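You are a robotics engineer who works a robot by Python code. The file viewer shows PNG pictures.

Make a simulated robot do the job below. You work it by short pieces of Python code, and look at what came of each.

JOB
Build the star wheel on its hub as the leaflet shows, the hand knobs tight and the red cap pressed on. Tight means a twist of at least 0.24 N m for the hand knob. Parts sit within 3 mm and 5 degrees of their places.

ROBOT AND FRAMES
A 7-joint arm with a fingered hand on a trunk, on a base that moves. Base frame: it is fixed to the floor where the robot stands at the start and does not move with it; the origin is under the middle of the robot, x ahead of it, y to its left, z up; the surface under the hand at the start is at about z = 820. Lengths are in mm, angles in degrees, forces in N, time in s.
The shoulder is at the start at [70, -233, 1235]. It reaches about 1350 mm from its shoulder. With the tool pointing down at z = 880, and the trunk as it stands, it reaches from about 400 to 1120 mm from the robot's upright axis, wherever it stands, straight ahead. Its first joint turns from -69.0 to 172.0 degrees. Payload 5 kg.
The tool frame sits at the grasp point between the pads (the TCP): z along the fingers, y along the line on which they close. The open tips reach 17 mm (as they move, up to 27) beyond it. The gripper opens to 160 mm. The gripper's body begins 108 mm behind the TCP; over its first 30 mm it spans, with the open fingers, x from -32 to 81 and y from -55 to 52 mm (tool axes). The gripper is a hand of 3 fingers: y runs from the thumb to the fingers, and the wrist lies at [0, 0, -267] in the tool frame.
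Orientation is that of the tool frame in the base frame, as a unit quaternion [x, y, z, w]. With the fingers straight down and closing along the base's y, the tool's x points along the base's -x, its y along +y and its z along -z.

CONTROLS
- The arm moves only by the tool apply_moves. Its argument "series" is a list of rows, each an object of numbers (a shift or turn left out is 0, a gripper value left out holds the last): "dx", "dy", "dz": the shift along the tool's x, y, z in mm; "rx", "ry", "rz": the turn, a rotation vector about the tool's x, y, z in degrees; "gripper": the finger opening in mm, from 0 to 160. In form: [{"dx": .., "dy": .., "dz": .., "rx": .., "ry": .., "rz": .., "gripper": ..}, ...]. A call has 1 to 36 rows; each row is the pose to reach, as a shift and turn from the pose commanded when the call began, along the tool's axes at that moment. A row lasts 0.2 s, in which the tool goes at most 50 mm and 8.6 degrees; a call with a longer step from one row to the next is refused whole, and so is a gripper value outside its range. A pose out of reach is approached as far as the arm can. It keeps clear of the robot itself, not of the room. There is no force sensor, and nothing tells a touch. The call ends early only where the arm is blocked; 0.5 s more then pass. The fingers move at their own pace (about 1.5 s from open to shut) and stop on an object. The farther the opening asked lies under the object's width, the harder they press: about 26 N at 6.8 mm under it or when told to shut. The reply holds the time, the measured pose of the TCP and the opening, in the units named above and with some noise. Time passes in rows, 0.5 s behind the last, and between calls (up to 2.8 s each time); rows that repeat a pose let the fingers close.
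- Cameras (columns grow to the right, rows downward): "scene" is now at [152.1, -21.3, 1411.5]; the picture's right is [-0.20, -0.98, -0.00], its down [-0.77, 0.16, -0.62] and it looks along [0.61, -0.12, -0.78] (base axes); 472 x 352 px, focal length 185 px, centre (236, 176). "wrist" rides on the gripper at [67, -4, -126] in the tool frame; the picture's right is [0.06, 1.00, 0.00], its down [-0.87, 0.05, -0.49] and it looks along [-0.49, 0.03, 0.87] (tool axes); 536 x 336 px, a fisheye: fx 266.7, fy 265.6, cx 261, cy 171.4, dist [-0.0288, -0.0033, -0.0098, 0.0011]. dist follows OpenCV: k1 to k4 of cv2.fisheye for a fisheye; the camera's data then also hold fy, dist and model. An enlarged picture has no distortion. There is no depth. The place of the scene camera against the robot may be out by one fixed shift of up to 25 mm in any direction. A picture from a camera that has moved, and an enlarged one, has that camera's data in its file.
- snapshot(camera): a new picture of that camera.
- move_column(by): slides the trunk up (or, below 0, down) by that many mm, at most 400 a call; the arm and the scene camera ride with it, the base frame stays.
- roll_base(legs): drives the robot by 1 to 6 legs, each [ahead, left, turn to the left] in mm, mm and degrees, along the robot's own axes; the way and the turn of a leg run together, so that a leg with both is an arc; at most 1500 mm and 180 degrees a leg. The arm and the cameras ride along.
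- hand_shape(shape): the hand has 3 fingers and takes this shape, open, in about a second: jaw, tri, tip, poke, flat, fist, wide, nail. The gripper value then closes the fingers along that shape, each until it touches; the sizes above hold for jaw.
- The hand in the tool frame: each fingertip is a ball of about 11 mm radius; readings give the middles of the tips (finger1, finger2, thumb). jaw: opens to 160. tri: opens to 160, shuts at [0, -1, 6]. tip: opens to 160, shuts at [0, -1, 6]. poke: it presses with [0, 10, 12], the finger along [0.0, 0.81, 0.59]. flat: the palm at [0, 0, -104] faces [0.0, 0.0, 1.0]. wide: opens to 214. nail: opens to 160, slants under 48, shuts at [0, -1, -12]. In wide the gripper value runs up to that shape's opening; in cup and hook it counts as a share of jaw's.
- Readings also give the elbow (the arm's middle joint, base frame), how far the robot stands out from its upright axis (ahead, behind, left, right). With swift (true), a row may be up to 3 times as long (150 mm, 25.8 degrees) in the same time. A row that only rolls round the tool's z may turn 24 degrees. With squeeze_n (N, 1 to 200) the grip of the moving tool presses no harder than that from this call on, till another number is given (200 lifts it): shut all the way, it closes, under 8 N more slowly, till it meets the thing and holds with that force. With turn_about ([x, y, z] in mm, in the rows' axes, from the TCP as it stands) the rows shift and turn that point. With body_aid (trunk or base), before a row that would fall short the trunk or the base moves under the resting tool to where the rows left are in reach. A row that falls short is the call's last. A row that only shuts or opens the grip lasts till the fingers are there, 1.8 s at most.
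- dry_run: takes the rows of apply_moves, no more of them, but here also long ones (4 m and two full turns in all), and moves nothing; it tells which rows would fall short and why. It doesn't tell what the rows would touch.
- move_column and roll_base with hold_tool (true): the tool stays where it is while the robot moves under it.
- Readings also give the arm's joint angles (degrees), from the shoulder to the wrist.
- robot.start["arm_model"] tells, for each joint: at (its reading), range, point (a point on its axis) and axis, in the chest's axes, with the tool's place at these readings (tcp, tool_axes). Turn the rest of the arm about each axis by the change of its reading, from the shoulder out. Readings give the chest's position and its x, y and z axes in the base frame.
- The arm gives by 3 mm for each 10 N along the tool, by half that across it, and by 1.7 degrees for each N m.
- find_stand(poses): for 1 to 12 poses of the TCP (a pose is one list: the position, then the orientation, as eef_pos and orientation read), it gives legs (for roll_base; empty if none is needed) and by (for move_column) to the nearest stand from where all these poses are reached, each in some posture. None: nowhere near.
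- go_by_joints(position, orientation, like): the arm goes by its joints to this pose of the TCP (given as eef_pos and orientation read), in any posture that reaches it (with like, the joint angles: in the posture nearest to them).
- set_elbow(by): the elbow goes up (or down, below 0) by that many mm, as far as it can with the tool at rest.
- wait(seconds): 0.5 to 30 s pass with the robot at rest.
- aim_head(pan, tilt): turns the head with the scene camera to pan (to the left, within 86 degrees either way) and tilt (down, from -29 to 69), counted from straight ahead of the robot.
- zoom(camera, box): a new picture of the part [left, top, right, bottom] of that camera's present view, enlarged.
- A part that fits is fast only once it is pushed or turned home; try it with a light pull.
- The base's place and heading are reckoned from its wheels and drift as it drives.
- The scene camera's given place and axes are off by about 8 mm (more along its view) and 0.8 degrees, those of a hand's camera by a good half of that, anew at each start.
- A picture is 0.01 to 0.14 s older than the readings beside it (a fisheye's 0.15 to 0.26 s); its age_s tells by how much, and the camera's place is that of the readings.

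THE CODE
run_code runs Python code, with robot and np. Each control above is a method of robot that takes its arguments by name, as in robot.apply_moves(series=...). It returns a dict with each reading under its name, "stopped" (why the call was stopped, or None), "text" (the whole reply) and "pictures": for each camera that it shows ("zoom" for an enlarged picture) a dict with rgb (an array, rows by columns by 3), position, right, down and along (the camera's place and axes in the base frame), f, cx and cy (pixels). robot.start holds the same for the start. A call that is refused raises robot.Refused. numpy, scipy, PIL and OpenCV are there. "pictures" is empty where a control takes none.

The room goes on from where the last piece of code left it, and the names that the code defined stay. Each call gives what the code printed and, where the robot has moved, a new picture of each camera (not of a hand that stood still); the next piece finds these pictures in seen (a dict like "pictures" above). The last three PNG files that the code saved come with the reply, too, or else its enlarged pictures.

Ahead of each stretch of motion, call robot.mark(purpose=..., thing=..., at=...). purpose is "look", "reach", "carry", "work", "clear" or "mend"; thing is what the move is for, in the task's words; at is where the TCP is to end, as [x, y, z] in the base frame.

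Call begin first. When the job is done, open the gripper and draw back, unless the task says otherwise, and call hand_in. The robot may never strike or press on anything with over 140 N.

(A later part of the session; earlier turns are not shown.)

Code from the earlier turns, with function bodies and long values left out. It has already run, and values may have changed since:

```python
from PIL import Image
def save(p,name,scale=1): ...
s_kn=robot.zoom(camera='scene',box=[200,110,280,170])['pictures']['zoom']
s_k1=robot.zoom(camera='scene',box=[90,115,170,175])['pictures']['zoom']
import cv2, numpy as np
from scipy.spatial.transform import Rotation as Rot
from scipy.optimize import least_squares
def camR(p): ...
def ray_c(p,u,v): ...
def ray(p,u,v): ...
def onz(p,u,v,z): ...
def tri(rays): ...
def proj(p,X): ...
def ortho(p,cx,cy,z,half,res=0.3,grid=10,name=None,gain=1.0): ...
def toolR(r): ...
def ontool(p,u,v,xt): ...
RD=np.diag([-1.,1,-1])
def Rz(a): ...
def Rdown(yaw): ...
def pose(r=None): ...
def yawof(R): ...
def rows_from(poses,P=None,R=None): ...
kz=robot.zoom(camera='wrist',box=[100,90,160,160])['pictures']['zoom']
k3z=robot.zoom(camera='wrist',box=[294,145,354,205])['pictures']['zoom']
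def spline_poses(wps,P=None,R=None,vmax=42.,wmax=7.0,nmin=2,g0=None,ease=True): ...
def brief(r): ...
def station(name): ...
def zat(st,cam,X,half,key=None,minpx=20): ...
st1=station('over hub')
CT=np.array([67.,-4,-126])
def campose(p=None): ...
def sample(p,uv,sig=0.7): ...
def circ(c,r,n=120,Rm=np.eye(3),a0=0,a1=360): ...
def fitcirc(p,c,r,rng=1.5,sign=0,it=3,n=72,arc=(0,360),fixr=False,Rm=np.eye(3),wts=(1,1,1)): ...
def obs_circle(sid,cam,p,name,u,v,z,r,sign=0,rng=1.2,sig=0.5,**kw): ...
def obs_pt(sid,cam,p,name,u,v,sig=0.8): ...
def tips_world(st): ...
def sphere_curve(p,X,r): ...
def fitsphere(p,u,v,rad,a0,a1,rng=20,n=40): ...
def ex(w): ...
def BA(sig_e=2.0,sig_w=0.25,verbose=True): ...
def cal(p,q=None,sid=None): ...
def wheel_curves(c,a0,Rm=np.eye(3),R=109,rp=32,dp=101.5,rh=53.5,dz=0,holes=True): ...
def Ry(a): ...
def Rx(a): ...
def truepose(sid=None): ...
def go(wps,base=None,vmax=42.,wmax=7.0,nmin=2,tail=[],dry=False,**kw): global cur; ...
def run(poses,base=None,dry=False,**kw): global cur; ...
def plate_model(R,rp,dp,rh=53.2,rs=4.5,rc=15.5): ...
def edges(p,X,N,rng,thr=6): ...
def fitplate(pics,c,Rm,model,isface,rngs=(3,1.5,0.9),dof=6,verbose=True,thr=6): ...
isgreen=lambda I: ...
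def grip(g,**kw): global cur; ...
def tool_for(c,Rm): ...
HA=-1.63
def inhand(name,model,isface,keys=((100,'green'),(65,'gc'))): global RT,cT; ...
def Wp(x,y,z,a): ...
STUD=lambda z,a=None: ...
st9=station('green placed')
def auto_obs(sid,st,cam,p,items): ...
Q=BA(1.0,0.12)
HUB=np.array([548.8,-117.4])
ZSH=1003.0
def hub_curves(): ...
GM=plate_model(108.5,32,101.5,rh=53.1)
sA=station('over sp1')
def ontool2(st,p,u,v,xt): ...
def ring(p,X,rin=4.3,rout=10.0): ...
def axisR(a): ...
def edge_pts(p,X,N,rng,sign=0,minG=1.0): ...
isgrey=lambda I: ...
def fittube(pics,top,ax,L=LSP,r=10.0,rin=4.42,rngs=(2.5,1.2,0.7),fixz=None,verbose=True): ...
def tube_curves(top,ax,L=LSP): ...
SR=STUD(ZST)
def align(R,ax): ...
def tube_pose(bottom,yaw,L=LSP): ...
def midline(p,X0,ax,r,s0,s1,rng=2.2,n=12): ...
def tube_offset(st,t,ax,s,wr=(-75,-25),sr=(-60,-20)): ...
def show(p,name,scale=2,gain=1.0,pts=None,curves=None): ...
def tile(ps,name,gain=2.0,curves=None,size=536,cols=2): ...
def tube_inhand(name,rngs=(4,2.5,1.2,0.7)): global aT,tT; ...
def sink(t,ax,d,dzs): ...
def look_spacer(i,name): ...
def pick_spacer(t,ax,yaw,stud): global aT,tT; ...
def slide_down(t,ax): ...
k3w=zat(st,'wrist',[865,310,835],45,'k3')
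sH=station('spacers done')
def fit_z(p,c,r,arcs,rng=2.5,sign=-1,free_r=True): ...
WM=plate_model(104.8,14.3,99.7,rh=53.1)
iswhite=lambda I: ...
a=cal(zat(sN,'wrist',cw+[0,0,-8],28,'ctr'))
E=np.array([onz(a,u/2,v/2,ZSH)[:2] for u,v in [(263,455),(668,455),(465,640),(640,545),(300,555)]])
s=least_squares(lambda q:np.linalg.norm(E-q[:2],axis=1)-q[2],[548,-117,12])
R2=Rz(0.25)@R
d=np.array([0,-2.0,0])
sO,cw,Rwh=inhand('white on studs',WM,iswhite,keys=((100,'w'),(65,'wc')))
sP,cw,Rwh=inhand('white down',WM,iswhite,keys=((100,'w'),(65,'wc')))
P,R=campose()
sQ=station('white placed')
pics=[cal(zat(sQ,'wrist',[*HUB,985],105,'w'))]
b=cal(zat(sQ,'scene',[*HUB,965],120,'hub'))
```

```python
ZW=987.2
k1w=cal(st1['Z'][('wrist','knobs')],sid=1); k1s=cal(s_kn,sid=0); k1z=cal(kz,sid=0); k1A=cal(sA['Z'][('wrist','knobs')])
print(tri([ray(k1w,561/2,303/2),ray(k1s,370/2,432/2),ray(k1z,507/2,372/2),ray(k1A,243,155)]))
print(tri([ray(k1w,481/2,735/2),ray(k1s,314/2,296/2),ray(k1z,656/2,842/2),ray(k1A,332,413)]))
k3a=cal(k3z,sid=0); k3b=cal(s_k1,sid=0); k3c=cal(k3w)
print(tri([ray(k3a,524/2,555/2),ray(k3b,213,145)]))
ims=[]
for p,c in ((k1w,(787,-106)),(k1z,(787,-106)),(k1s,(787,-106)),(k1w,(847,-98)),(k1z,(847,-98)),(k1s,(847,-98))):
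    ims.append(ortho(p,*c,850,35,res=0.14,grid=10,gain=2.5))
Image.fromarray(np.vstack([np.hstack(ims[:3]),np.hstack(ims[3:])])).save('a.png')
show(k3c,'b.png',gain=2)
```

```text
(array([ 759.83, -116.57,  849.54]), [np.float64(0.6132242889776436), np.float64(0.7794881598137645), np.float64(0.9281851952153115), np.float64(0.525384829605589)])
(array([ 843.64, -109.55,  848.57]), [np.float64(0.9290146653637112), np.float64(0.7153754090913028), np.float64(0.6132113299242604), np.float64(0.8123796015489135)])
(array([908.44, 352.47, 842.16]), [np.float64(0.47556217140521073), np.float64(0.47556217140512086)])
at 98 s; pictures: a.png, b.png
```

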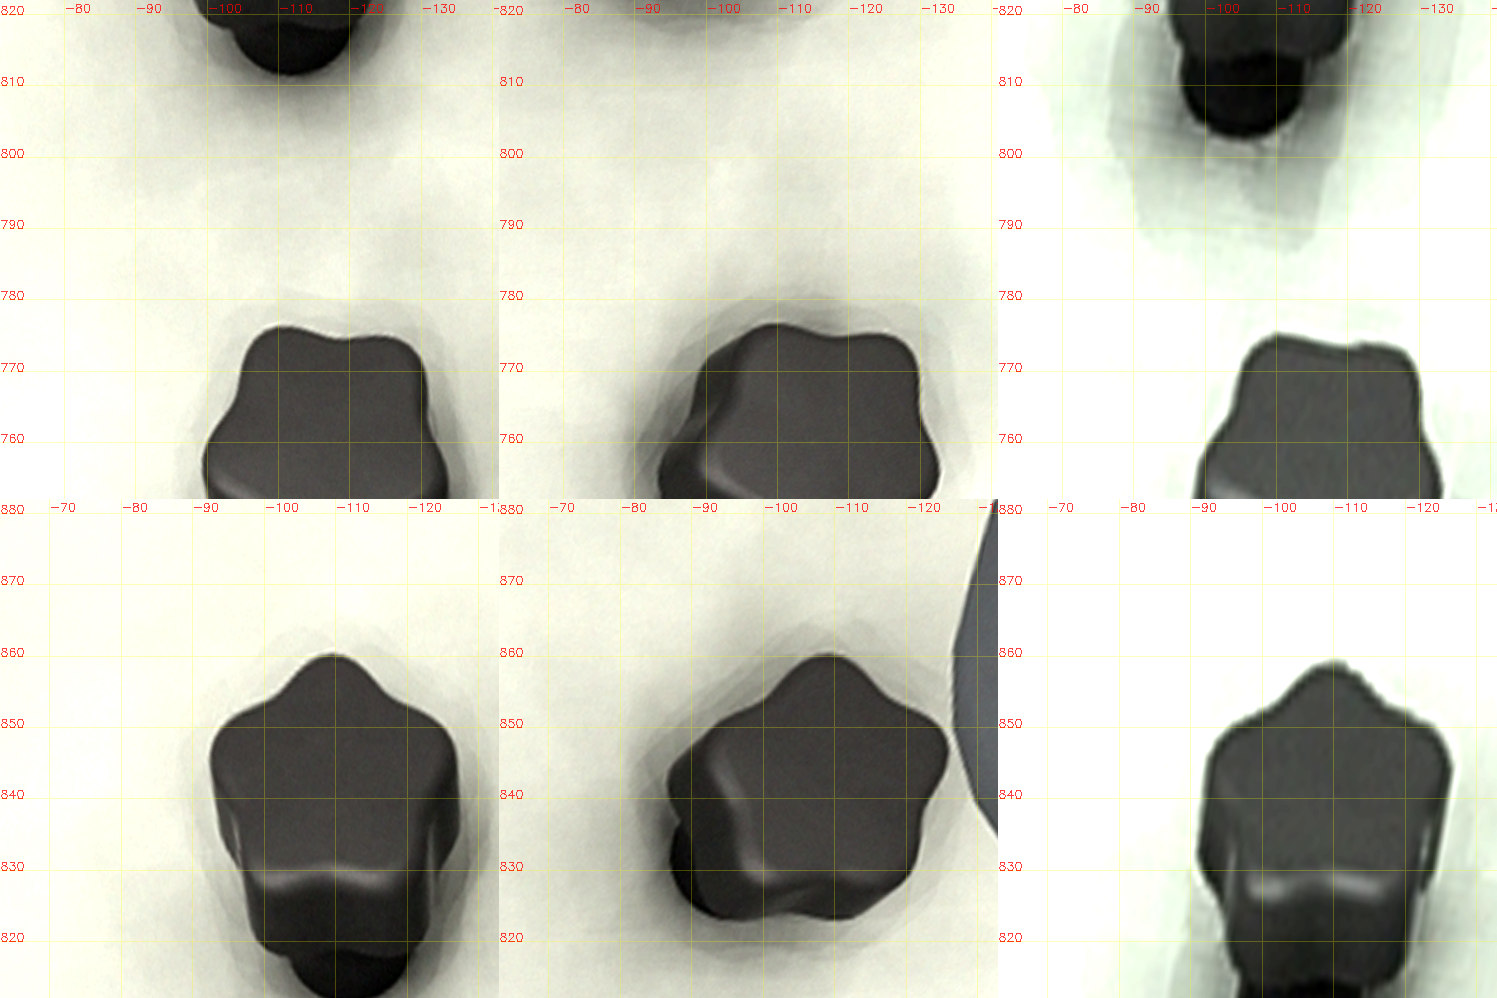

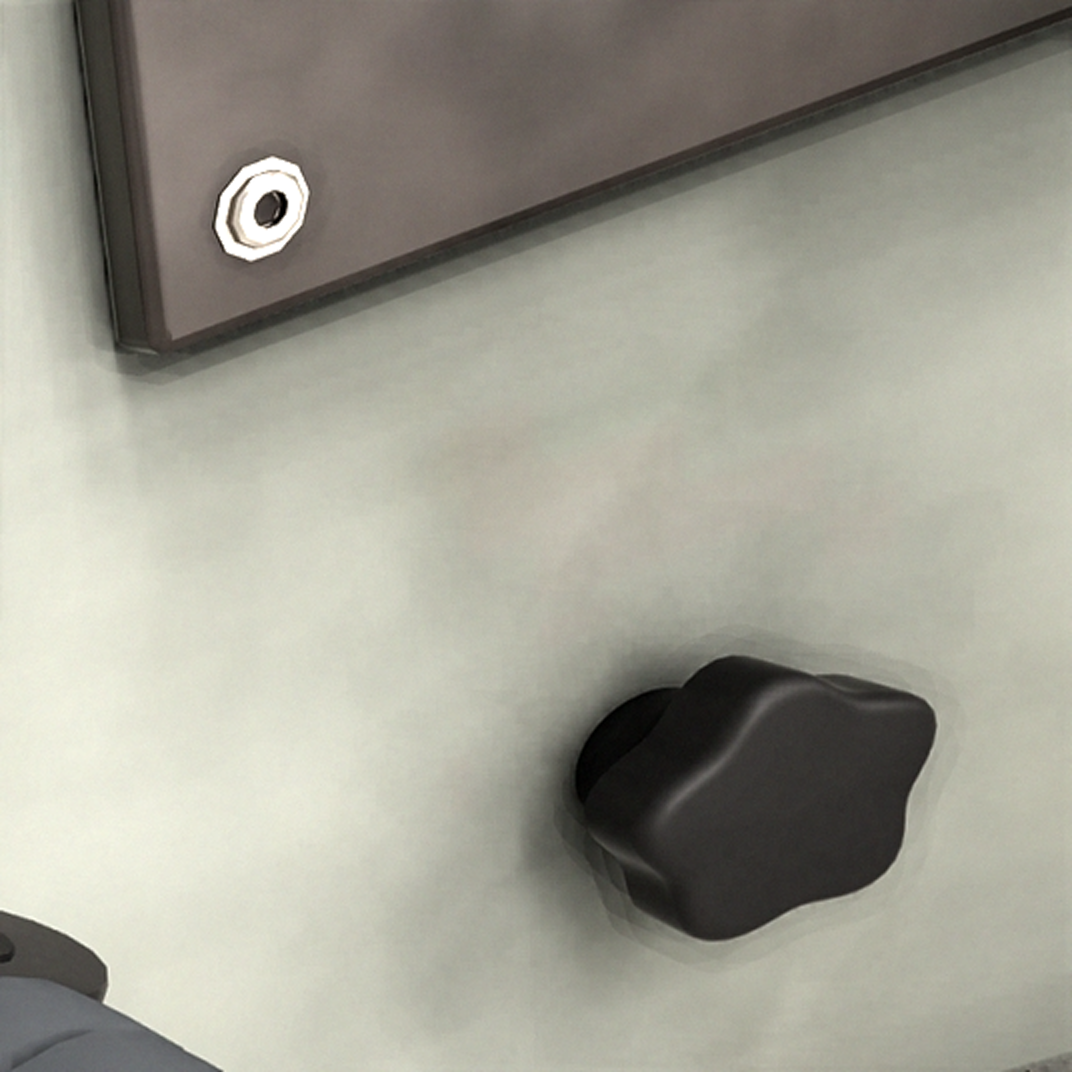

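```python
KS=dict(r0=16.3,a=1.5,h=14.0,H=28.0,rs=9.0,e=2.0)
def knob_rings(ks,n=180):
    th=np.linspace(0,2*np.pi,n,endpoint=False); r=ks['r0']+ks['a']*np.cos(5*th); e=ks['e']; out=[]
    for dr,z in [(-e,0),(-0.29*e,-0.29*e),(0,-e),(0,-ks['h']*0.35),(0,-ks['h']*0.65),(0,-ks['h']+e),(-0.29*e,-ks['h']+0.29*e)]:
        out.append(np.c_[(r+dr)*np.cos(th),(r+dr)*np.sin(th),z+0*th])
    st=[np.c_[ks['rs']*np.cos(th),ks['rs']*np.sin(th),z+0*th] for z in np.linspace(-ks['h'],-ks['H'],6)]
    return out,st
def knob_sil(p,c,Rm,ks,ss=3):
    """outline of the knob in picture p: image points, normals, model points"""
    head,stem=knob_rings(ks); allp=np.vstack(head+stem); uv=proj(p,c+allp@Rm.T); lo=uv.min(0)-4; hi=uv.max(0)+4
    m=np.zeros((int((hi[1]-lo[1])*ss),int((hi[0]-lo[0])*ss)),np.uint8); U=((uv-lo)*ss-0.5).reshape(-1,180,2)
    for i in range(len(U)):
        cv2.fillPoly(m,[np.round(U[i]*16).astype(np.int32)],1,shift=4)
        if i+1<len(U) and i!=len(head)-1:
            for j in range(0,180): cv2.fillConvexPoly(m,np.round(np.array([U[i,j],U[i,(j+1)%180],U[i+1,(j+1)%180],U[i+1,j]])*16).astype(np.int32),1,shift=4)
    cn=max(cv2.findContours(m,cv2.RETR_EXTERNAL,cv2.CHAIN_APPROX_NONE)[0],key=len)[:,0,:].astype(float)
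    from scipy.ndimage import gaussian_filter1d
    sm=gaussian_filter1d(cn,len(cn)/300,axis=0,mode='wrap'); T=np.roll(sm,-1,0)-np.roll(sm,1,0); N=np.c_[T[:,1],-T[:,0]]; N/=np.linalg.norm(N,axis=1)[:,None]
    if ((sm-sm.mean(0))*N).sum()<0: N=-N
    idx=np.linspace(0,len(cn),140,endpoint=False).astype(int); q=(sm[idx]+0.5)/ss+lo
    from scipy.spatial import cKDTree
    j=cKDTree(uv).query(q)[1]
    return q,N[idx],j
def fitknob(pics,c,Rm,ks=KS,free=(0,1,2,3),rngs=(3,1.5,0.8),prior=None,shape=False,verbose=True,minstep=22,dark=70):
    c=np.array(c,float); ks=dict(ks); keys=['r0','a','h','H','rs'] if shape else []
    for rng in rngs:
        D=[]
        for p in pics:
            q,N,j=knob_sil(p,c,Rm,ks); mm=np.linalg.norm(c-p['position'])/p['f']; t=np.linspace(-1,1,41)*max(rng/mm,2.5)
            uv=q[:,None,:]+N[:,None,:]*t[None,:,None]; I=sample(p,uv).mean(2); G=np.gradient(I,axis=1); i=G[:,2:-2].argmax(1)+2; ar=np.arange(len(q))
            w=np.maximum(G-0.6*G[ar,i][:,None],0)*(abs(np.arange(41)-i[:,None])<7); tt=(w*t).sum(1)/np.maximum(w.sum(1),1e-9)
            H_,W_=p['rgb'].shape[:2]
            ok=(I[:,-3:].mean(1)-I[:,:3].mean(1)>minstep)&(I[:,:3].mean(1)<dark)&(i>2)&(i<38)&(q[:,0]>3)&(q[:,1]>3)&(q[:,0]<W_-3)&(q[:,1]<H_-3)
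            allp=np.vstack(sum(knob_rings(ks),[])); uv0=proj(p,c+allp[j]@Rm.T)
            D.append((p,j[ok],N[ok],((q+N*tt[:,None])-(q-uv0))[ok],mm,(q+N*tt[:,None])[ok]))
        def upd(x):
            y=np.zeros(6); y[list(free)]=x[:len(free)]; k2=dict(ks)
            for k,v in zip(keys,x[len(free):]): k2[k]+=v
            return c+y[:3],Rm@ex([y[4],y[5],y[3]]),k2
        def f(x):
            c2,R2,k2=upd(x); allp=np.vstack(sum(knob_rings(k2),[]))
            out=[((proj(p,c2+allp[j]@R2.T)-E)*N).sum(1)*mm/max(mm,0.2) for p,j,N,E,mm,_ in D if len(j)]
            out.append(x*0.05)
            if prior is not None: out.append(prior(c2,R2))
            return np.concatenate(out)
        s=least_squares(f,np.zeros(len(free)+len(keys)),loss='cauchy',f_scale=0.5*max(1,rng)); c,Rm,ks=upd(s.x)
    if verbose: print('  knob top',c,'lobe %.1f'%np.degrees(np.arctan2(Rm[1,0],Rm[0,0])),'tilt',np.degrees(Rm[:2,2]),'n',[len(d[1]) for d in D],'res %.2f'%np.median(abs(s.fun)),{k:round(float(ks[k]),2) for k in keys})
    return c,Rm,ks
def knob_curves(c,Rm,ks=None):
    h,s=knob_rings(ks or KS); return [c+r@Rm.T for r in (h[2],h[5],s[-1][::2])]
k9=cal(st9['Z'][('wrist','knobs')],sid=9)
c1,R1,ks1=fitknob([k1w,k1s,k1z,k9],[759.8,-116.6,849.5],Rz(30),shape=True,rngs=(3,1.5,1,0.8))
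c2,R2,ks2=fitknob([k1w,k1s,k1z,k9],[843,-109.5,849.5],Rz(-1),shape=True,rngs=(3,1.5,1,0.8))
tile([k1w,k1s,k1z,k9],'a.png',gain=2,curves=[knob_curves(c1,R1,ks1)+knob_curves(c2,R2,ks2)]*4,size=700)
print('wall',onz(k1s,470/2,150/2,821.5),onz(k1s,10/2,197/2,821.5),onz(k3a,536/2,843/2,821.5))
```

```text
knob top [ 761.17 -116.78  849.77] lobe 30.4 tilt [0. 0.] n [127, 138, 132, 126] res 0.19 {'r0': 16.29, 'a': 1.71, 'h': 13.19, 'H': 27.11, 'rs': 9.33}
  knob top [ 843.16 -109.55  850.14] lobe 0.1 tilt [0. 0.] n [128, 135, 133, 127] res 0.22 {'r0': 16.32, 'a': 1.69, 'h': 13.17, 'H': 27.11, 'rs': 9.29}
wall [ 962.23 -199.74  821.5 ] [967.61   6.22 821.5 ] [976.04 370.97 821.5 ]
at 98 s; pictures: a.png
```

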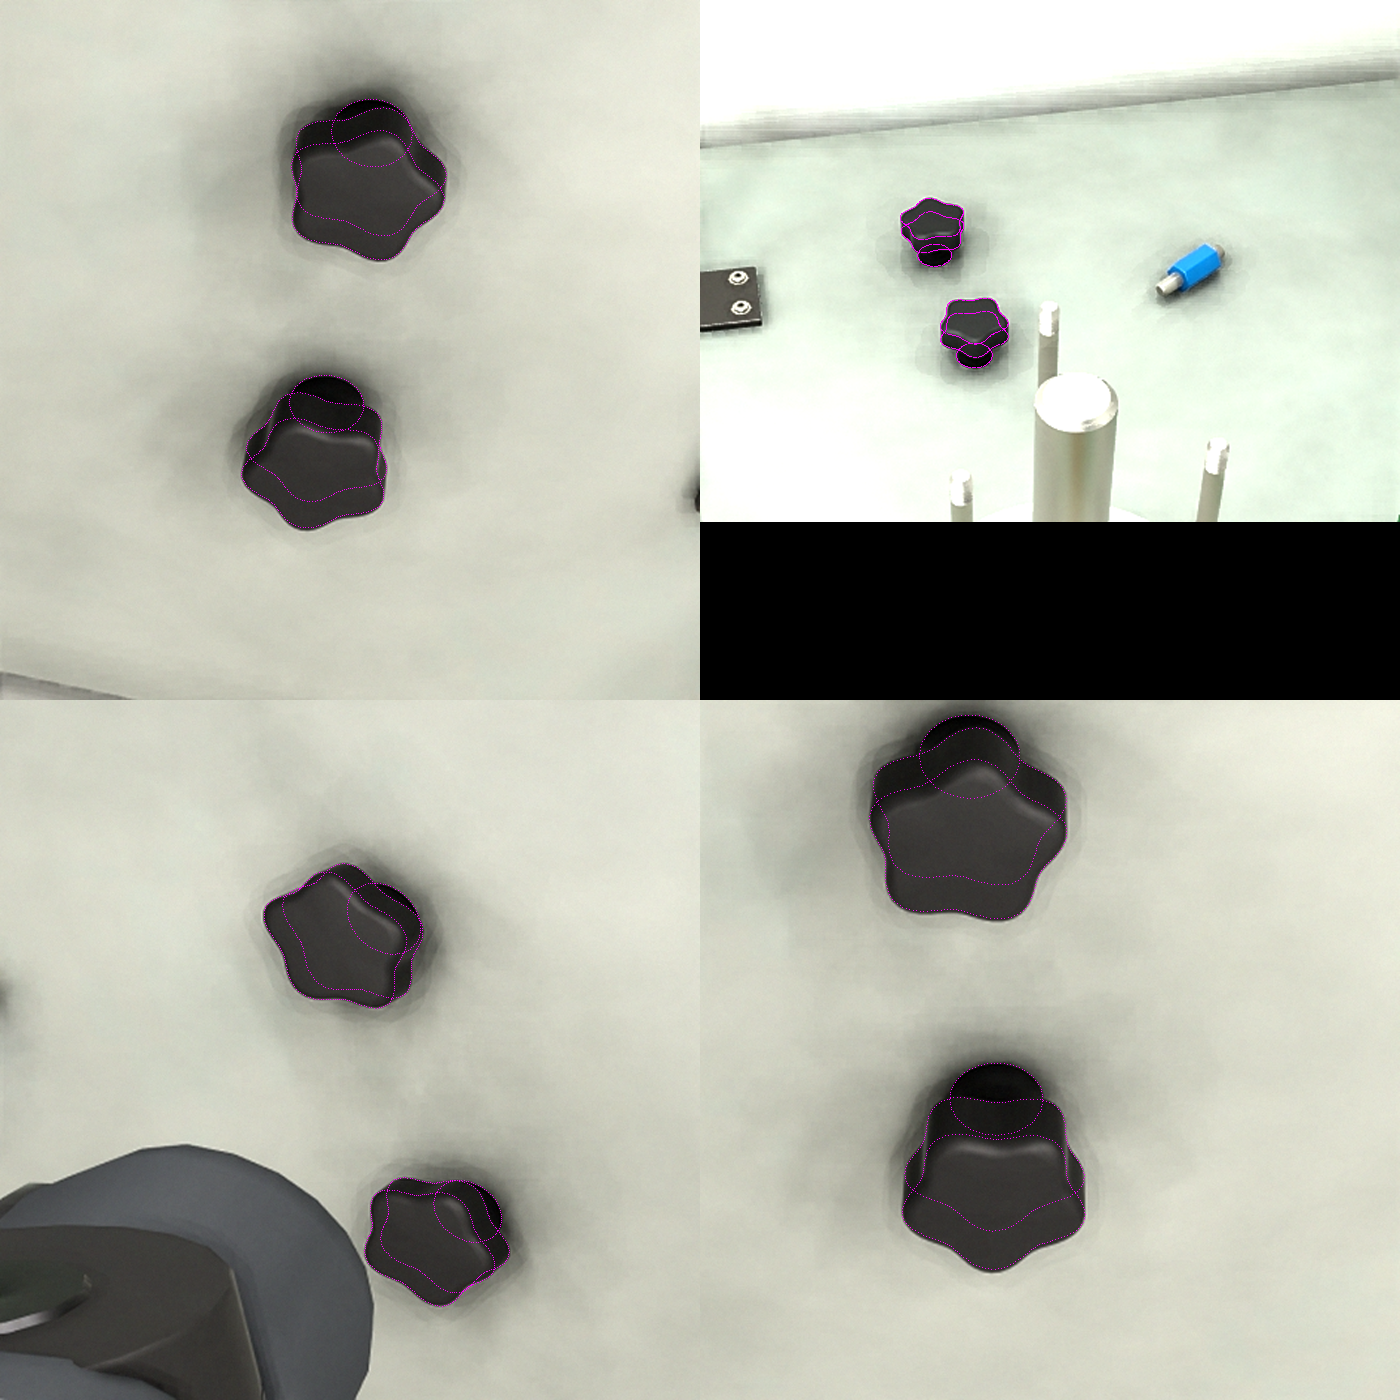

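```python
KS=dict(r0=16.3,a=1.7,h=13.2,H=27.1,rs=9.3,e=2.0)
KN=[(c1,30.4),(c2,0.1)]
robot.mark(purpose='reach',thing='first hand knob',at=[762,-117,849])
cur=robot.hand_shape(shape='jaw'); brief(cur)
Rk=Rdown(84.4); Pk=np.r_[c1[:2],849]-1.0*Rk[:,1]
go([((660,-113,1045),Rdown(35),52),((752,-116,1000),Rdown(70),52),(Pk+[0,0,70],Rk,52),(Pk+[0,0,32],Rk,52)],vmax=38,wmax=7.5)
def look_knob(c,ang,name):
    st=station(name); a=cal(zat(st,'wrist',c-[0,0,8],35,'k'))
    c,Rm,_=fitknob([a],c,Rz(ang),KS,rngs=(4,2,1,0.8))
    show(a,'a.png',gain=1.8,curves=knob_curves(c,Rm))
    return c,Rm
ck,Rkn=look_knob(c1,30.4,'over knob1')
```

```text
t 98.9 pos [548.5, -108.5, 1039.5] yaw -0.92 zax [   0.4   -0.2 -100. ] g 159.7 tips [[15.6, 90.7, 6.3], [-14.9, 91.1, 6.3], [-0.1, -91.8, 6.4]] 
   j [130.4, 32.5, -115.2, 132.8, -66.1, 22.9, 98.6] chest [3.7, -3.8, 1232.4] xy [-0.2, 2.1, -0.1] stopped None
t 102.3 pos [763.0, -114.7, 883.8] yaw 84.00 zax [   0.43    0.12 -100.  ] g 51.6 tips [[15.2, 37.1, 5.9], [-14.9, 36.3, 5.5], [-0.3, -37.9, 5.1]] 
   j [114.6, 25.2, -125.4, 104.2, -61.3, 15.2, -8.0] chest [7.3, -3.8, 1233.5] xy [-0.2, 2.1, -0.1] stopped None
   !! ["joints allow a turn about the tool's z of: [180.0, -170.0]"]
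   campose [ 764.05 -113.68  882.25] yaw 84.08 err to goal [1.89 3.2  1.25] [ 0.03 -0.24 -0.32]
cam in tool [  65.79   -5.04 -124.49] rot diff [-0.01  0.04 -0.08]
  knob top [ 761.9  -116.28  847.27] lobe 30.4 tilt [0. 0.] n [102] res 0.14 {}
at 102 s; pictures: scene, wrist, a.png
```

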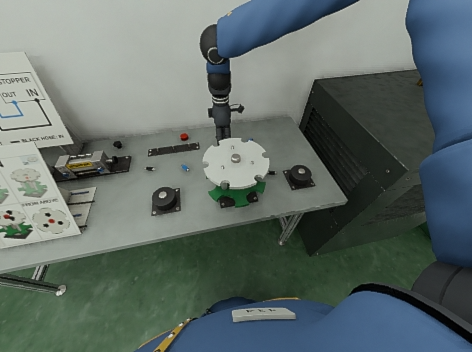

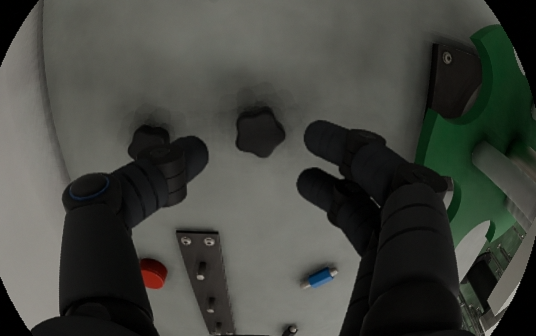

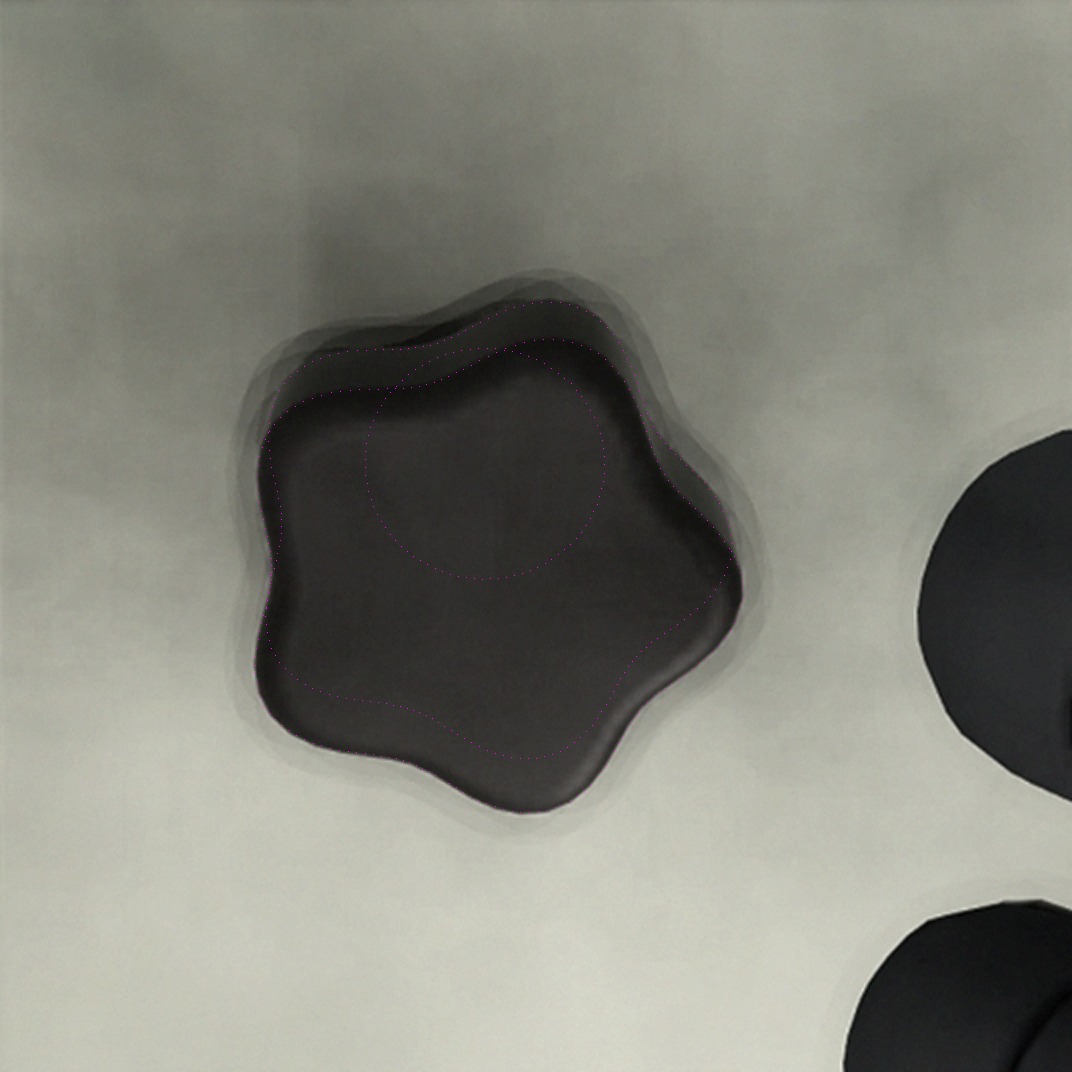

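```python
def pick_knob(ck,Rkn,yaw,dscale=0.994):
    global kT,kR
    P,R=campose(); cam=P+R@(CT+Q['tw']); c=cam+(ck-cam)*dscale
    lobe=np.degrees(np.arctan2(Rkn[1,0],Rkn[0,0])); yaw=yaw+((lobe-90-yaw+36)%72-36)
    Rk=Rdown(yaw); Pk=c+[0,0,-0.8]-1.2*Rk[:,1]
    run(spline_poses([(Pk,Rk,None)],P,R,vmax=12)+[(Pk,Rk,0)],(P,R),squeeze_n=20)
    kT=np.array([0,1.2,-0.8]); kR=RD.T@Rz(90)
def knob_inhand(name,free=(0,1,2,3),rngs=(3,1.5,0.8),prior=None):
    global kT,kR
    st=station(name); P,R=campose(st['wrist']); c=P+R@kT
    a=cal(zat(st,'wrist',c-[0,0,6],30,'k')); b=cal(zat(st,'scene',c-[0,0,15],40,'k',minpx=29))
    c,Rm,_=fitknob([a],c,R@kR,KS,free=free,rngs=rngs,prior=prior); old=kR; kT=R.T@(c-P); kR=R.T@Rm
    print('  in tool',kT,'turn in hand',Rot.from_matrix(kR@(RD.T@Rz(90)).T).as_rotvec(degrees=True))
    tile([a,b],'a.png',gain=[2.0,1.3],curves=[knob_curves(c,Rm)+hub_curves()]*2,size=750)
    return st,c,Rm,a,b
pick_knob(ck,Rkn,84.4)
sR,ck,Rkn,a,b=knob_inhand('knob1 gripped')
```

```text
t 105.1 pos [762.7, -118.6, 847.4] yaw 84.49 zax [   0.16    0.42 -100.  ] g 25.6 tips [[15.3, 21.5, 5.7], [-14.9, 23.3, 5.6], [0.6, -23.0, 3.7]] 
   j [111.9, 25.3, -126.0, 103.7, -60.1, 13.0, -8.9] chest [7.4, -3.9, 1233.4] xy [-0.2, 2.1, -0.1] stopped None
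   !! ["joints allow a turn about the tool's z of: [180.0, -170.0]"]
   campose [ 763.77 -117.51  848.08] yaw 84.58 err to goal [ 0.7  -0.73  0.62] [ 0.23 -0.1   0.22]
cam in tool [  65.79   -5.05 -126.68] rot diff [ 0.01  0.01 -0.1 ]
  knob top [ 761.96 -117.57  848.13] lobe 174.4 tilt [-0.1  -0.23] n [56] res 0.11 {}
  in tool [ 0.23  1.8  -0.06] turn in hand [-0.    0.    0.22]
at 105 s; pictures: scene, wrist, a.png
```

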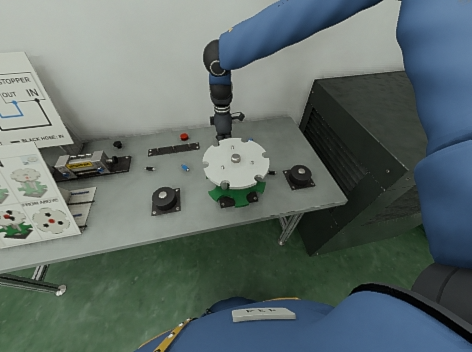

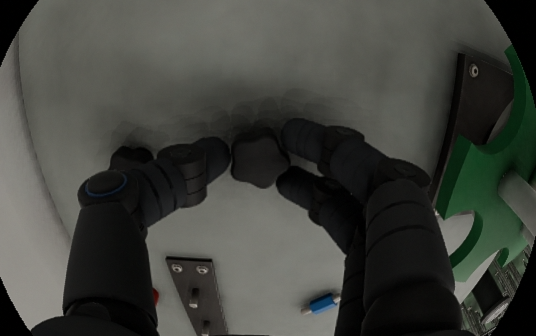

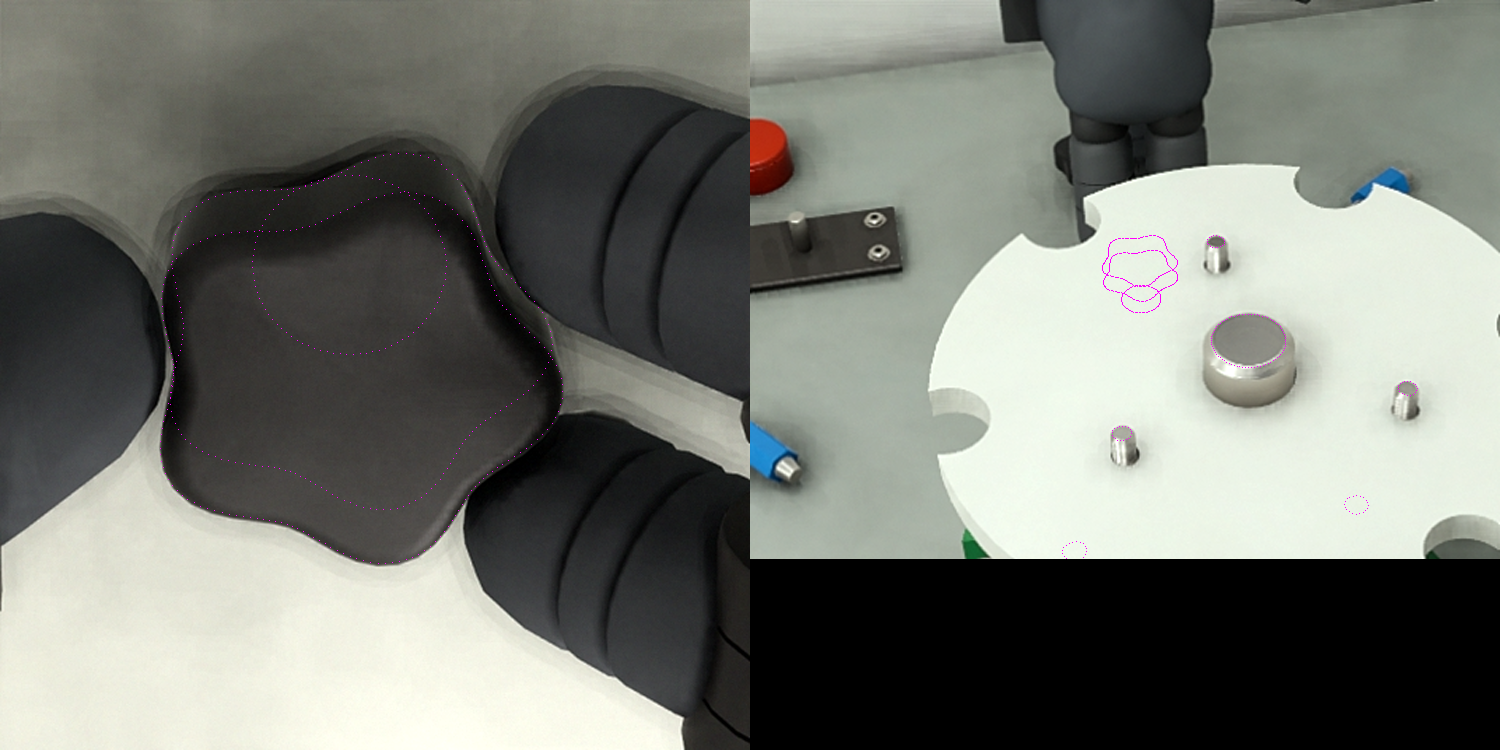

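```python
def knob_pose(top,yaw):
    Rm=Rdown(yaw); return (np.array(top,float)-Rm@kT,Rm,None)
s=SR[0]
robot.mark(purpose='carry',thing='first hand knob',at=[round(s[0]),round(s[1]),1022])
go([knob_pose([762,-117.5,875],88),knob_pose([758,-118,960],120),knob_pose([725,-118,1045],155),knob_pose([625,-119,1058],192),knob_pose([s[0],s[1],1046],200),knob_pose([s[0],s[1],1030.5],200)],vmax=36,wmax=7.5)
sS,ck,Rkn,a,b=knob_inhand('knob1 over stud')
def locate(st,keys=((110,'w'),),z=None):
    pics=[cal(zat(st,'wrist',[*HUB,ZW],h,k)) for h,k in keys]
    c,Rm,_=fitplate(pics,[*HUB,ZW],Rz(HAW),WM,iswhite)
    return c,Rm,pics[0]
HAW=-1.5
cp,Rp,w=locate(sS)
show(w,'b.png',gain=1.2,curves=wheel_curves(cp,0,Rp,R=104.8,rp=14.3,dp=99.7)+hub_curves())
```

```text
t 109.2 pos [600.9, -117.6, 1029.9] yaw -160.19 zax [  -0.43    0.13 -100.  ] g 24.9 tips [[15.3, 21.5, 5.7], [-14.9, 23.3, 5.6], [0.6, -23.0, 3.7]] 
   j [134.3, 29.4, -125.3, 126.7, -59.1, 24.1, -108.0] chest [5.3, -4.2, 1233.5] xy [-0.2, 2.1, -0.1] stopped None
   !! ["joints allow a turn about the tool's z of: [280.0, -60.0]"]
   campose [ 599.22 -116.38 1029.91] yaw -160.16 err to goal [-1.93  0.93 -0.53] [ 0.1   0.33 -0.16]
cam in tool [  65.98   -5.64 -125.92] rot diff [ 0.06 -0.07 -0.03]
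  knob top [ 600.75 -118.72 1031.65] lobe -70.3 tilt [ 0.33 -0.1 ] n [90] res 0.17 {}
  in tool [ 0.64  2.72 -1.76] turn in hand [-0.    0.    0.12]
  fit c [ 548.55 -116.86  986.22] yaw -1.57 tilt(deg) [0.23 0.07] n [199] med res px 0.17
at 109 s; pictures: scene, wrist, a.png, b.png
```

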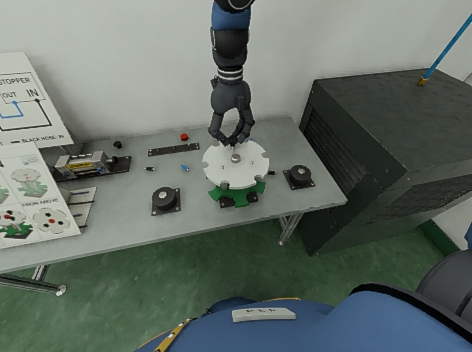

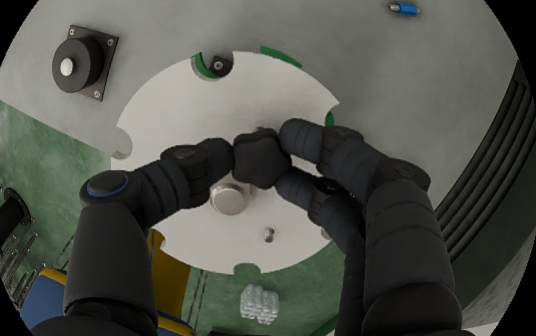

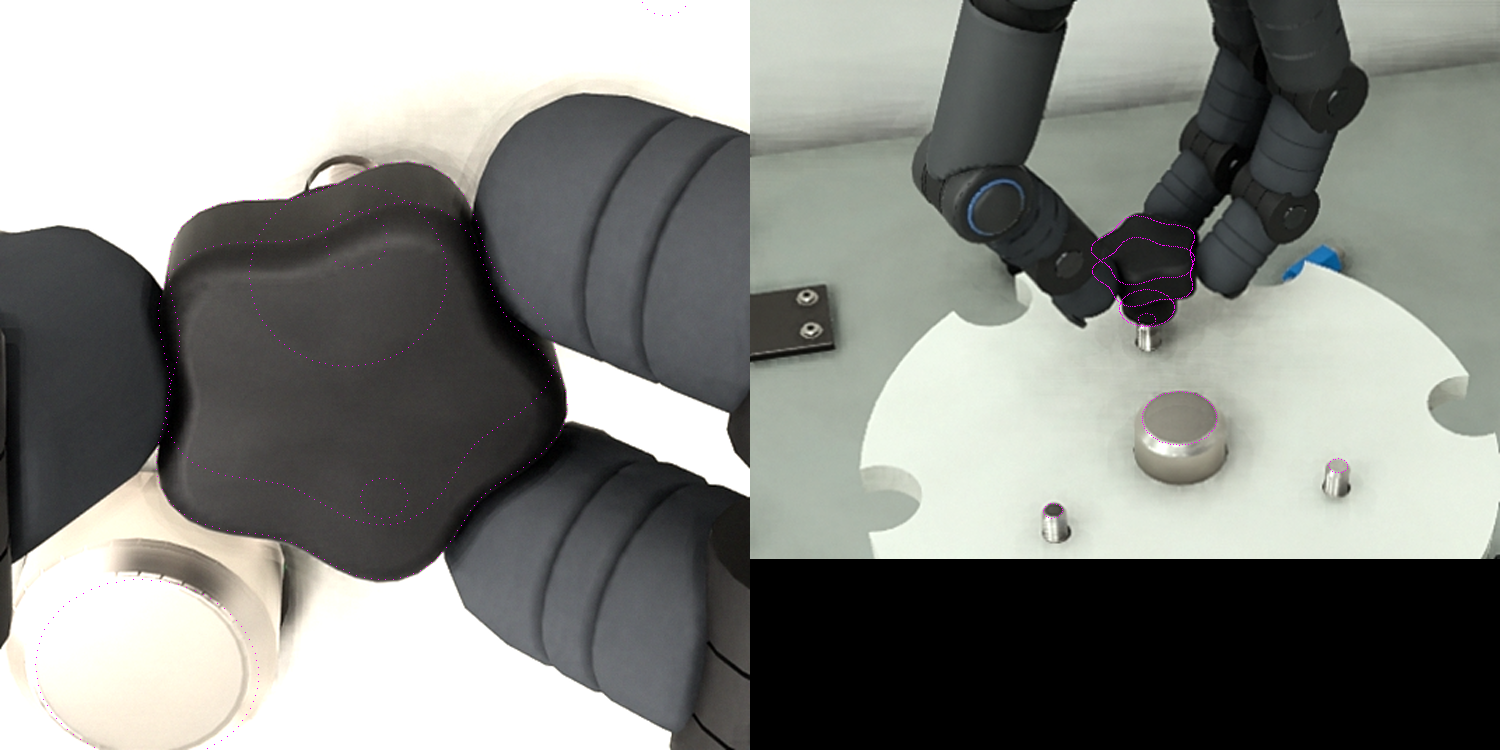

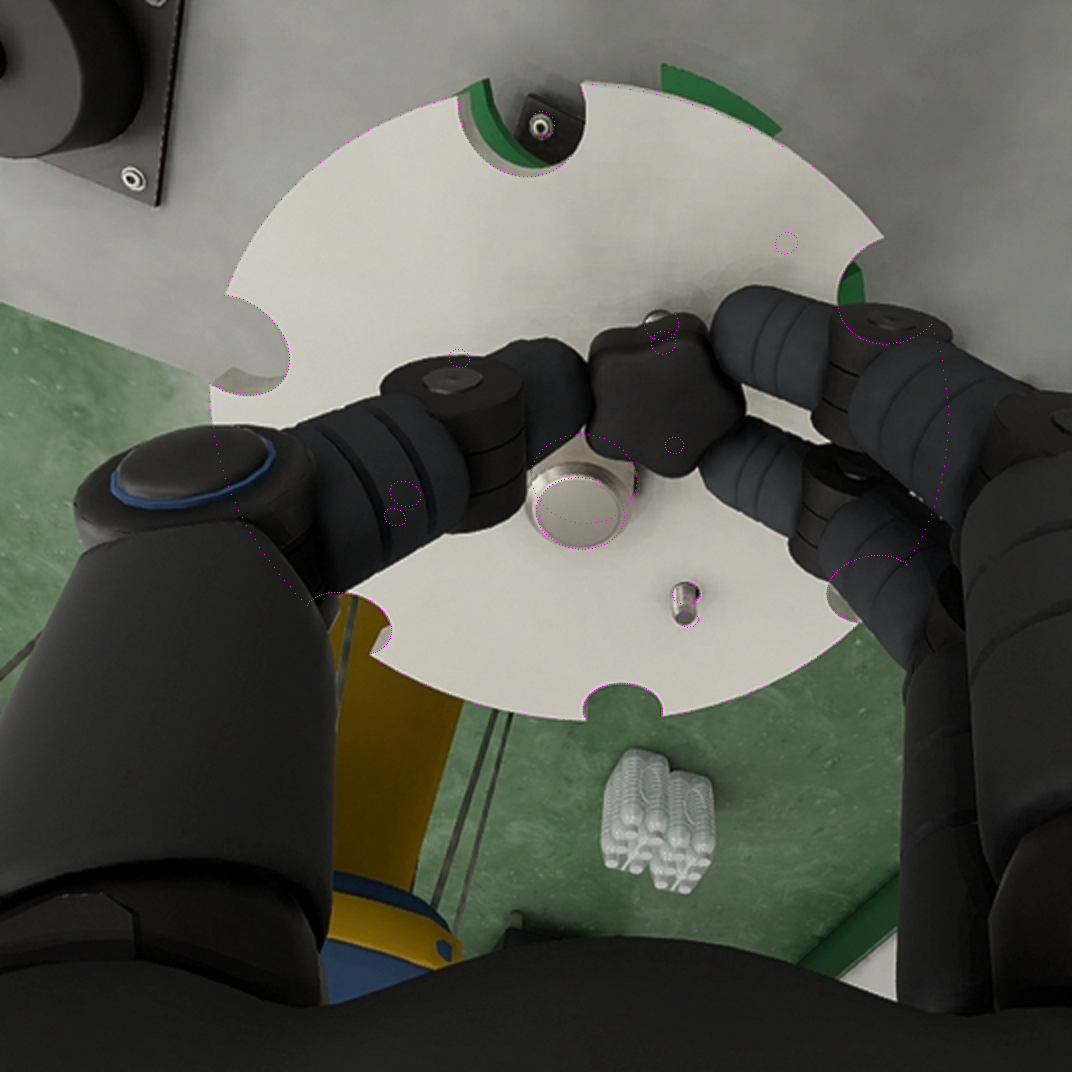

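```python
def shifted(p,d,yaw=0.0,about=None):
    o=dict(p); Rm=Rz(yaw); about=np.array([*HUB,ZW]) if about is None else about
    o['position']=Rm@(np.array(p['position'])+d-about)+about; o['right'],o['down'],o['along']=(Rm@camR(p)).T; return o
def reloc(st,cam):
    p=cal(zat(st,cam,[*HUB,ZW],110 if cam=='wrist' else 100,'plate'))
    c,Rm,_=fitplate([p],[*HUB,ZW],Rz(HAW),WM,iswhite,dof=4 if cam=='wrist' else 3)
    return np.array([*HUB,ZW])-c, HAW-np.degrees(np.arctan2(Rm[1,0],Rm[0,0]))
p=cal(sQ['Z'][('wrist','w')]); c,Rm,_=fitplate([p],[*HUB,ZW+2],Rz(HAW),WM,iswhite,dof=4)
pq=shifted(p,np.array([*HUB,ZW])-c,HAW-np.degrees(np.arctan2(Rm[1,0],Rm[0,0])))
bq=cal(sQ['Z'][('scene','hub')]); c,Rm,_=fitplate([bq],[*HUB,ZW],Rz(HAW),WM,iswhite,dof=3); bq=shifted(bq,np.array([*HUB,ZW])-c,HAW-np.degrees(np.arctan2(Rm[1,0],Rm[0,0])))
SRP=[]
for k,(uw,us) in enumerate([((534,767),(692,273)),((735,510),(552,556)),((353,481),(973,489))]):
    X,e=tri([ray(pq,uw[0]/2,uw[1]/2),ray(bq,us[0]/3,us[1]/3)]); print(k,X,X-SR[k],np.array(e)); SRP.append(X)
X,e=tri([ray(pq,541/2,604/2),ray(bq,740/3,419/3)]); print('shaft',X,np.array(e)); print(fitcirc(pq,X,12,1,-1))
dw,yw=reloc(sS,'wrist'); ds,ys=reloc(sS,'scene'); print(dw,yw,ds,ys)
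a2=shifted(a,dw,yw); b2=shifted(b,ds,ys)
c_,R_,_=fitknob([a2],ck+dw,Rkn,KS,rngs=(1.5,0.8))
c_,R_,_=fitknob([a2,b2],ck+dw,Rkn,KS,rngs=(1.5,0.8))
c_,R_,_=fitknob([a2,b2],c_,R_,KS,free=(0,1,2,3,4,5),rngs=(1.5,0.8))
print('bottom',c_-KS['H']*R_[:,2])
tile([a2,b2],'a.png',gain=[1.5,1.3],curves=[knob_curves(c_,R_)+[circ(SRP[0],3,30),circ([*SRP[0][:2],ZW],4,30)]]*2,size=800)
```

```text
fit c [ 548.15 -119.6   989.61] yaw -1.49 tilt(deg) [0. 0.] n [326] med res px 0.21
  fit c [ 548.87 -117.54  987.2 ] yaw -1.50 tilt(deg) [0. 0.] n [333] med res px 0.28
0 [ 600.57 -118.62  998.94] [-1.41  0.29  0.84] [0.04 0.04]
1 [523.36 -70.7  997.7 ] [-0.16 -0.11 -0.4 ] [0.19 0.19]
2 [ 520.53 -162.    998.31] [-0.37  0.69  0.21] [0.05 0.05]
shaft [ 547.12 -116.99 1004.21] [0.03 0.03]
(array([ 547.51, -116.99, 1004.21]), np.float64(11.56102086129944), np.float64(0.10381376571104273))
  fit c [ 548.59 -116.89  986.52] yaw -1.60 tilt(deg) [0. 0.] n [200] med res px 0.26
  fit c [ 549.25 -117.88  987.2 ] yaw -1.52 tilt(deg) [0. 0.] n [301] med res px 0.31
[ 0.21 -0.51  0.68] 0.09869439568185756 [-0.45  0.48  0.  ] 0.021956326211232335
  knob top [ 600.95 -119.14 1032.33] lobe -70.2 tilt [ 0.33 -0.1 ] n [90] res 0.17 {}
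  knob top [ 600.61 -119.27 1031.62] lobe -70.0 tilt [ 0.33 -0.1 ] n [88, 84] res 0.38 {}
  knob top [ 600.84 -119.32 1031.69] lobe -70.5 tilt [ 1.6  -0.56] n [89, 84] res 0.30 {}
bottom [ 600.08 -119.05 1004.6 ]
at 109 s; pictures: a.png
```

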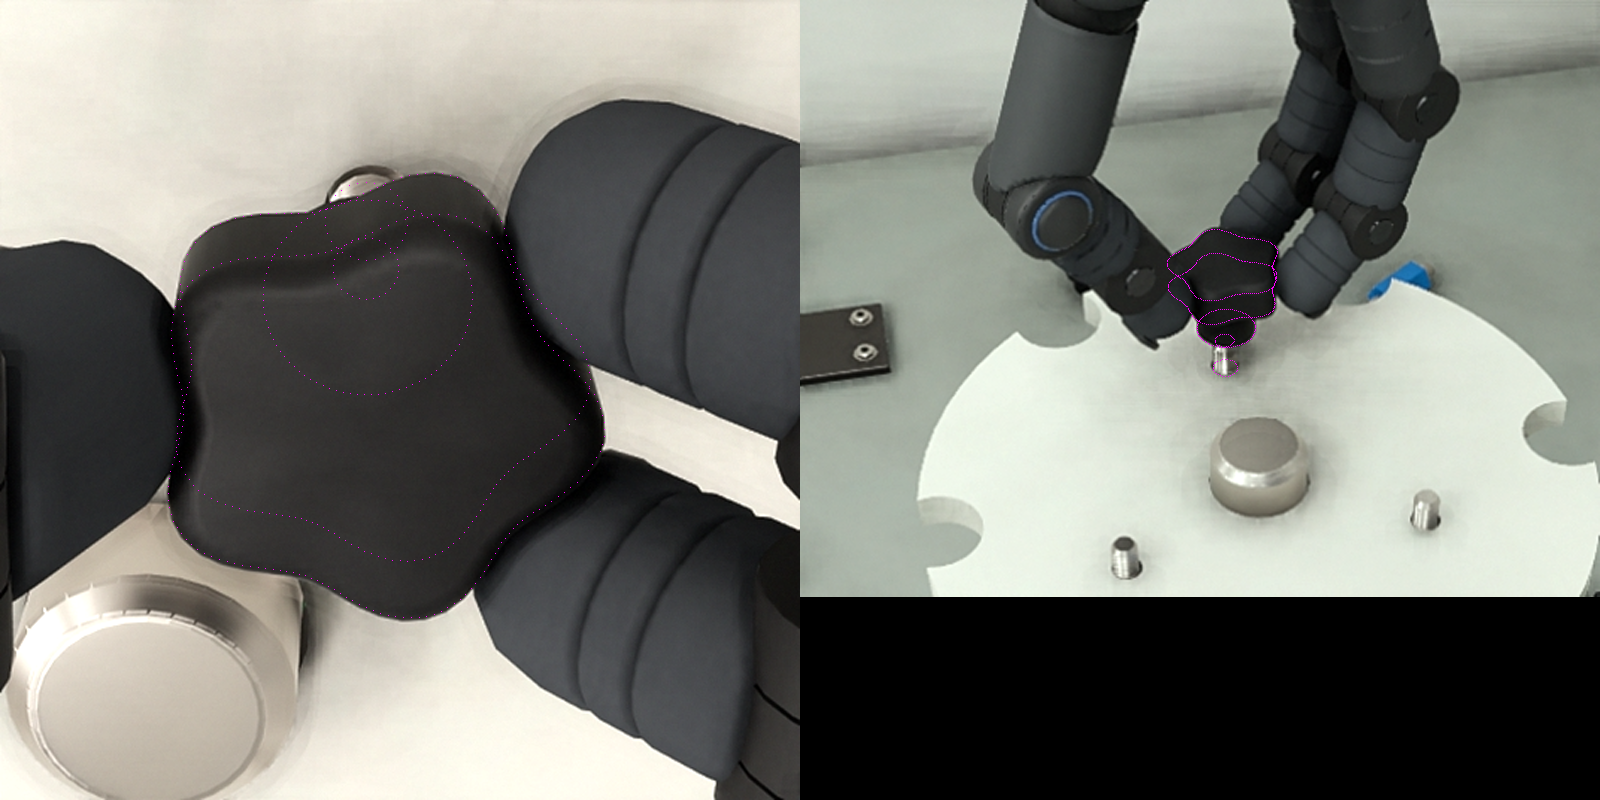

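```python
P,R=campose(); d=np.array([0.7,0.9,0])
run([(P+d-[0,0,z],R,None) for z in (1,3,5,7,9,10.5)],(P,R))
def knob_state(name,stud,c0=None,R0_=None,tilt=False):
    global kT,kR
    st=station(name); P,R=campose(st['wrist']); c=P+R@kT
    dw,yw=reloc(st,'wrist'); ds,ys=reloc(st,'scene')
    a=shifted(cal(zat(st,'wrist',c-[0,0,6],30,'k')),dw,yw); b=shifted(cal(zat(st,'scene',c-[0,0,15],40,'k',minpx=29)),ds,ys)
    Rk=R@kR if R0_ is None else R0_
    c1,Rm,_=fitknob([a],c+dw,Rk,KS,rngs=(3,1.5,0.8))
    kT=R.T@(c1-dw-P); kR=R.T@Rm
    c2,Rm2,_=fitknob([a,b],c1,Rm,KS,free=(0,1,2,3,4,5) if tilt else (0,1,2,3),rngs=(1.5,0.8))
    print('  TCP (plate frame)',P+dw,'knob in tool',kT,'turn in hand %.1f'%Rot.from_matrix(kR@(RD.T@Rz(90)).T).as_rotvec(degrees=True)[2],'GAP to plate: wrist %.2f both %.2f'%(c1[2]-KS['H']-ZW,c2[2]-KS['H']-ZW),'off stud',(c2-stud)[:2])
    tile([a,b],'a.png',gain=[1.5,1.3],curves=[knob_curves(c2,Rm2)]*2,size=800)
    return st,c2,Rm2
SRP=[np.array([601.3,-118.3,998.3]),np.array([523.2,-70.4,998.3]),np.array([520.4,-162.2,998.3])]
sT,ck,Rkn=knob_state('knob1 set',SRP[0],tilt=True)
```

```text
t 110.6 pos [601.6, -117.5, 1021.0] yaw -160.19 zax [  -0.43    0.13 -100.  ] g 25.0 tips [[15.3, 21.5, 5.7], [-14.9, 23.3, 5.6], [0.6, -23.0, 3.7]] 
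   j [133.4, 29.3, -125.5, 126.7, -58.9, 23.1, -107.9] chest [4.9, -4.0, 1233.5] xy [-0.2, 2.1, -0.1] stopped None
   !! ["joints allow a turn about the tool's z of: [280.0, -60.0]"]
   campose [ 600.94 -116.62 1019.79] yaw -160.20 err to goal [ 1.02 -1.14  0.38] [ 0.1   0.03 -0.04]
cam in tool [  66.81   -4.7  -124.73] rot diff [ 0.16 -0.06  0.01]
  fit c [ 549.74 -117.3   986.13] yaw -1.57 tilt(deg) [0. 0.] n [191] med res px 0.28
  fit c [ 549.22 -117.75  987.2 ] yaw -1.54 tilt(deg) [0. 0.] n [278] med res px 0.29
  knob top [ 601.45 -118.97 1022.37] lobe -70.3 tilt [ 0.35 -0.2 ] n [88] res 0.17 {}
  knob top [ 601.33 -119.17 1022.07] lobe -70.7 tilt [ 0.48 -1.38] n [88, 77] res 0.19 {}
  TCP (plate frame) [ 600.   -116.72 1020.86] knob in tool [ 0.59  2.61 -1.53] turn in hand 0.1 GAP to plate: wrist 8.07 both 7.77 off stud [ 0.03 -0.87]
at 111 s; pictures: scene, wrist, a.png
```

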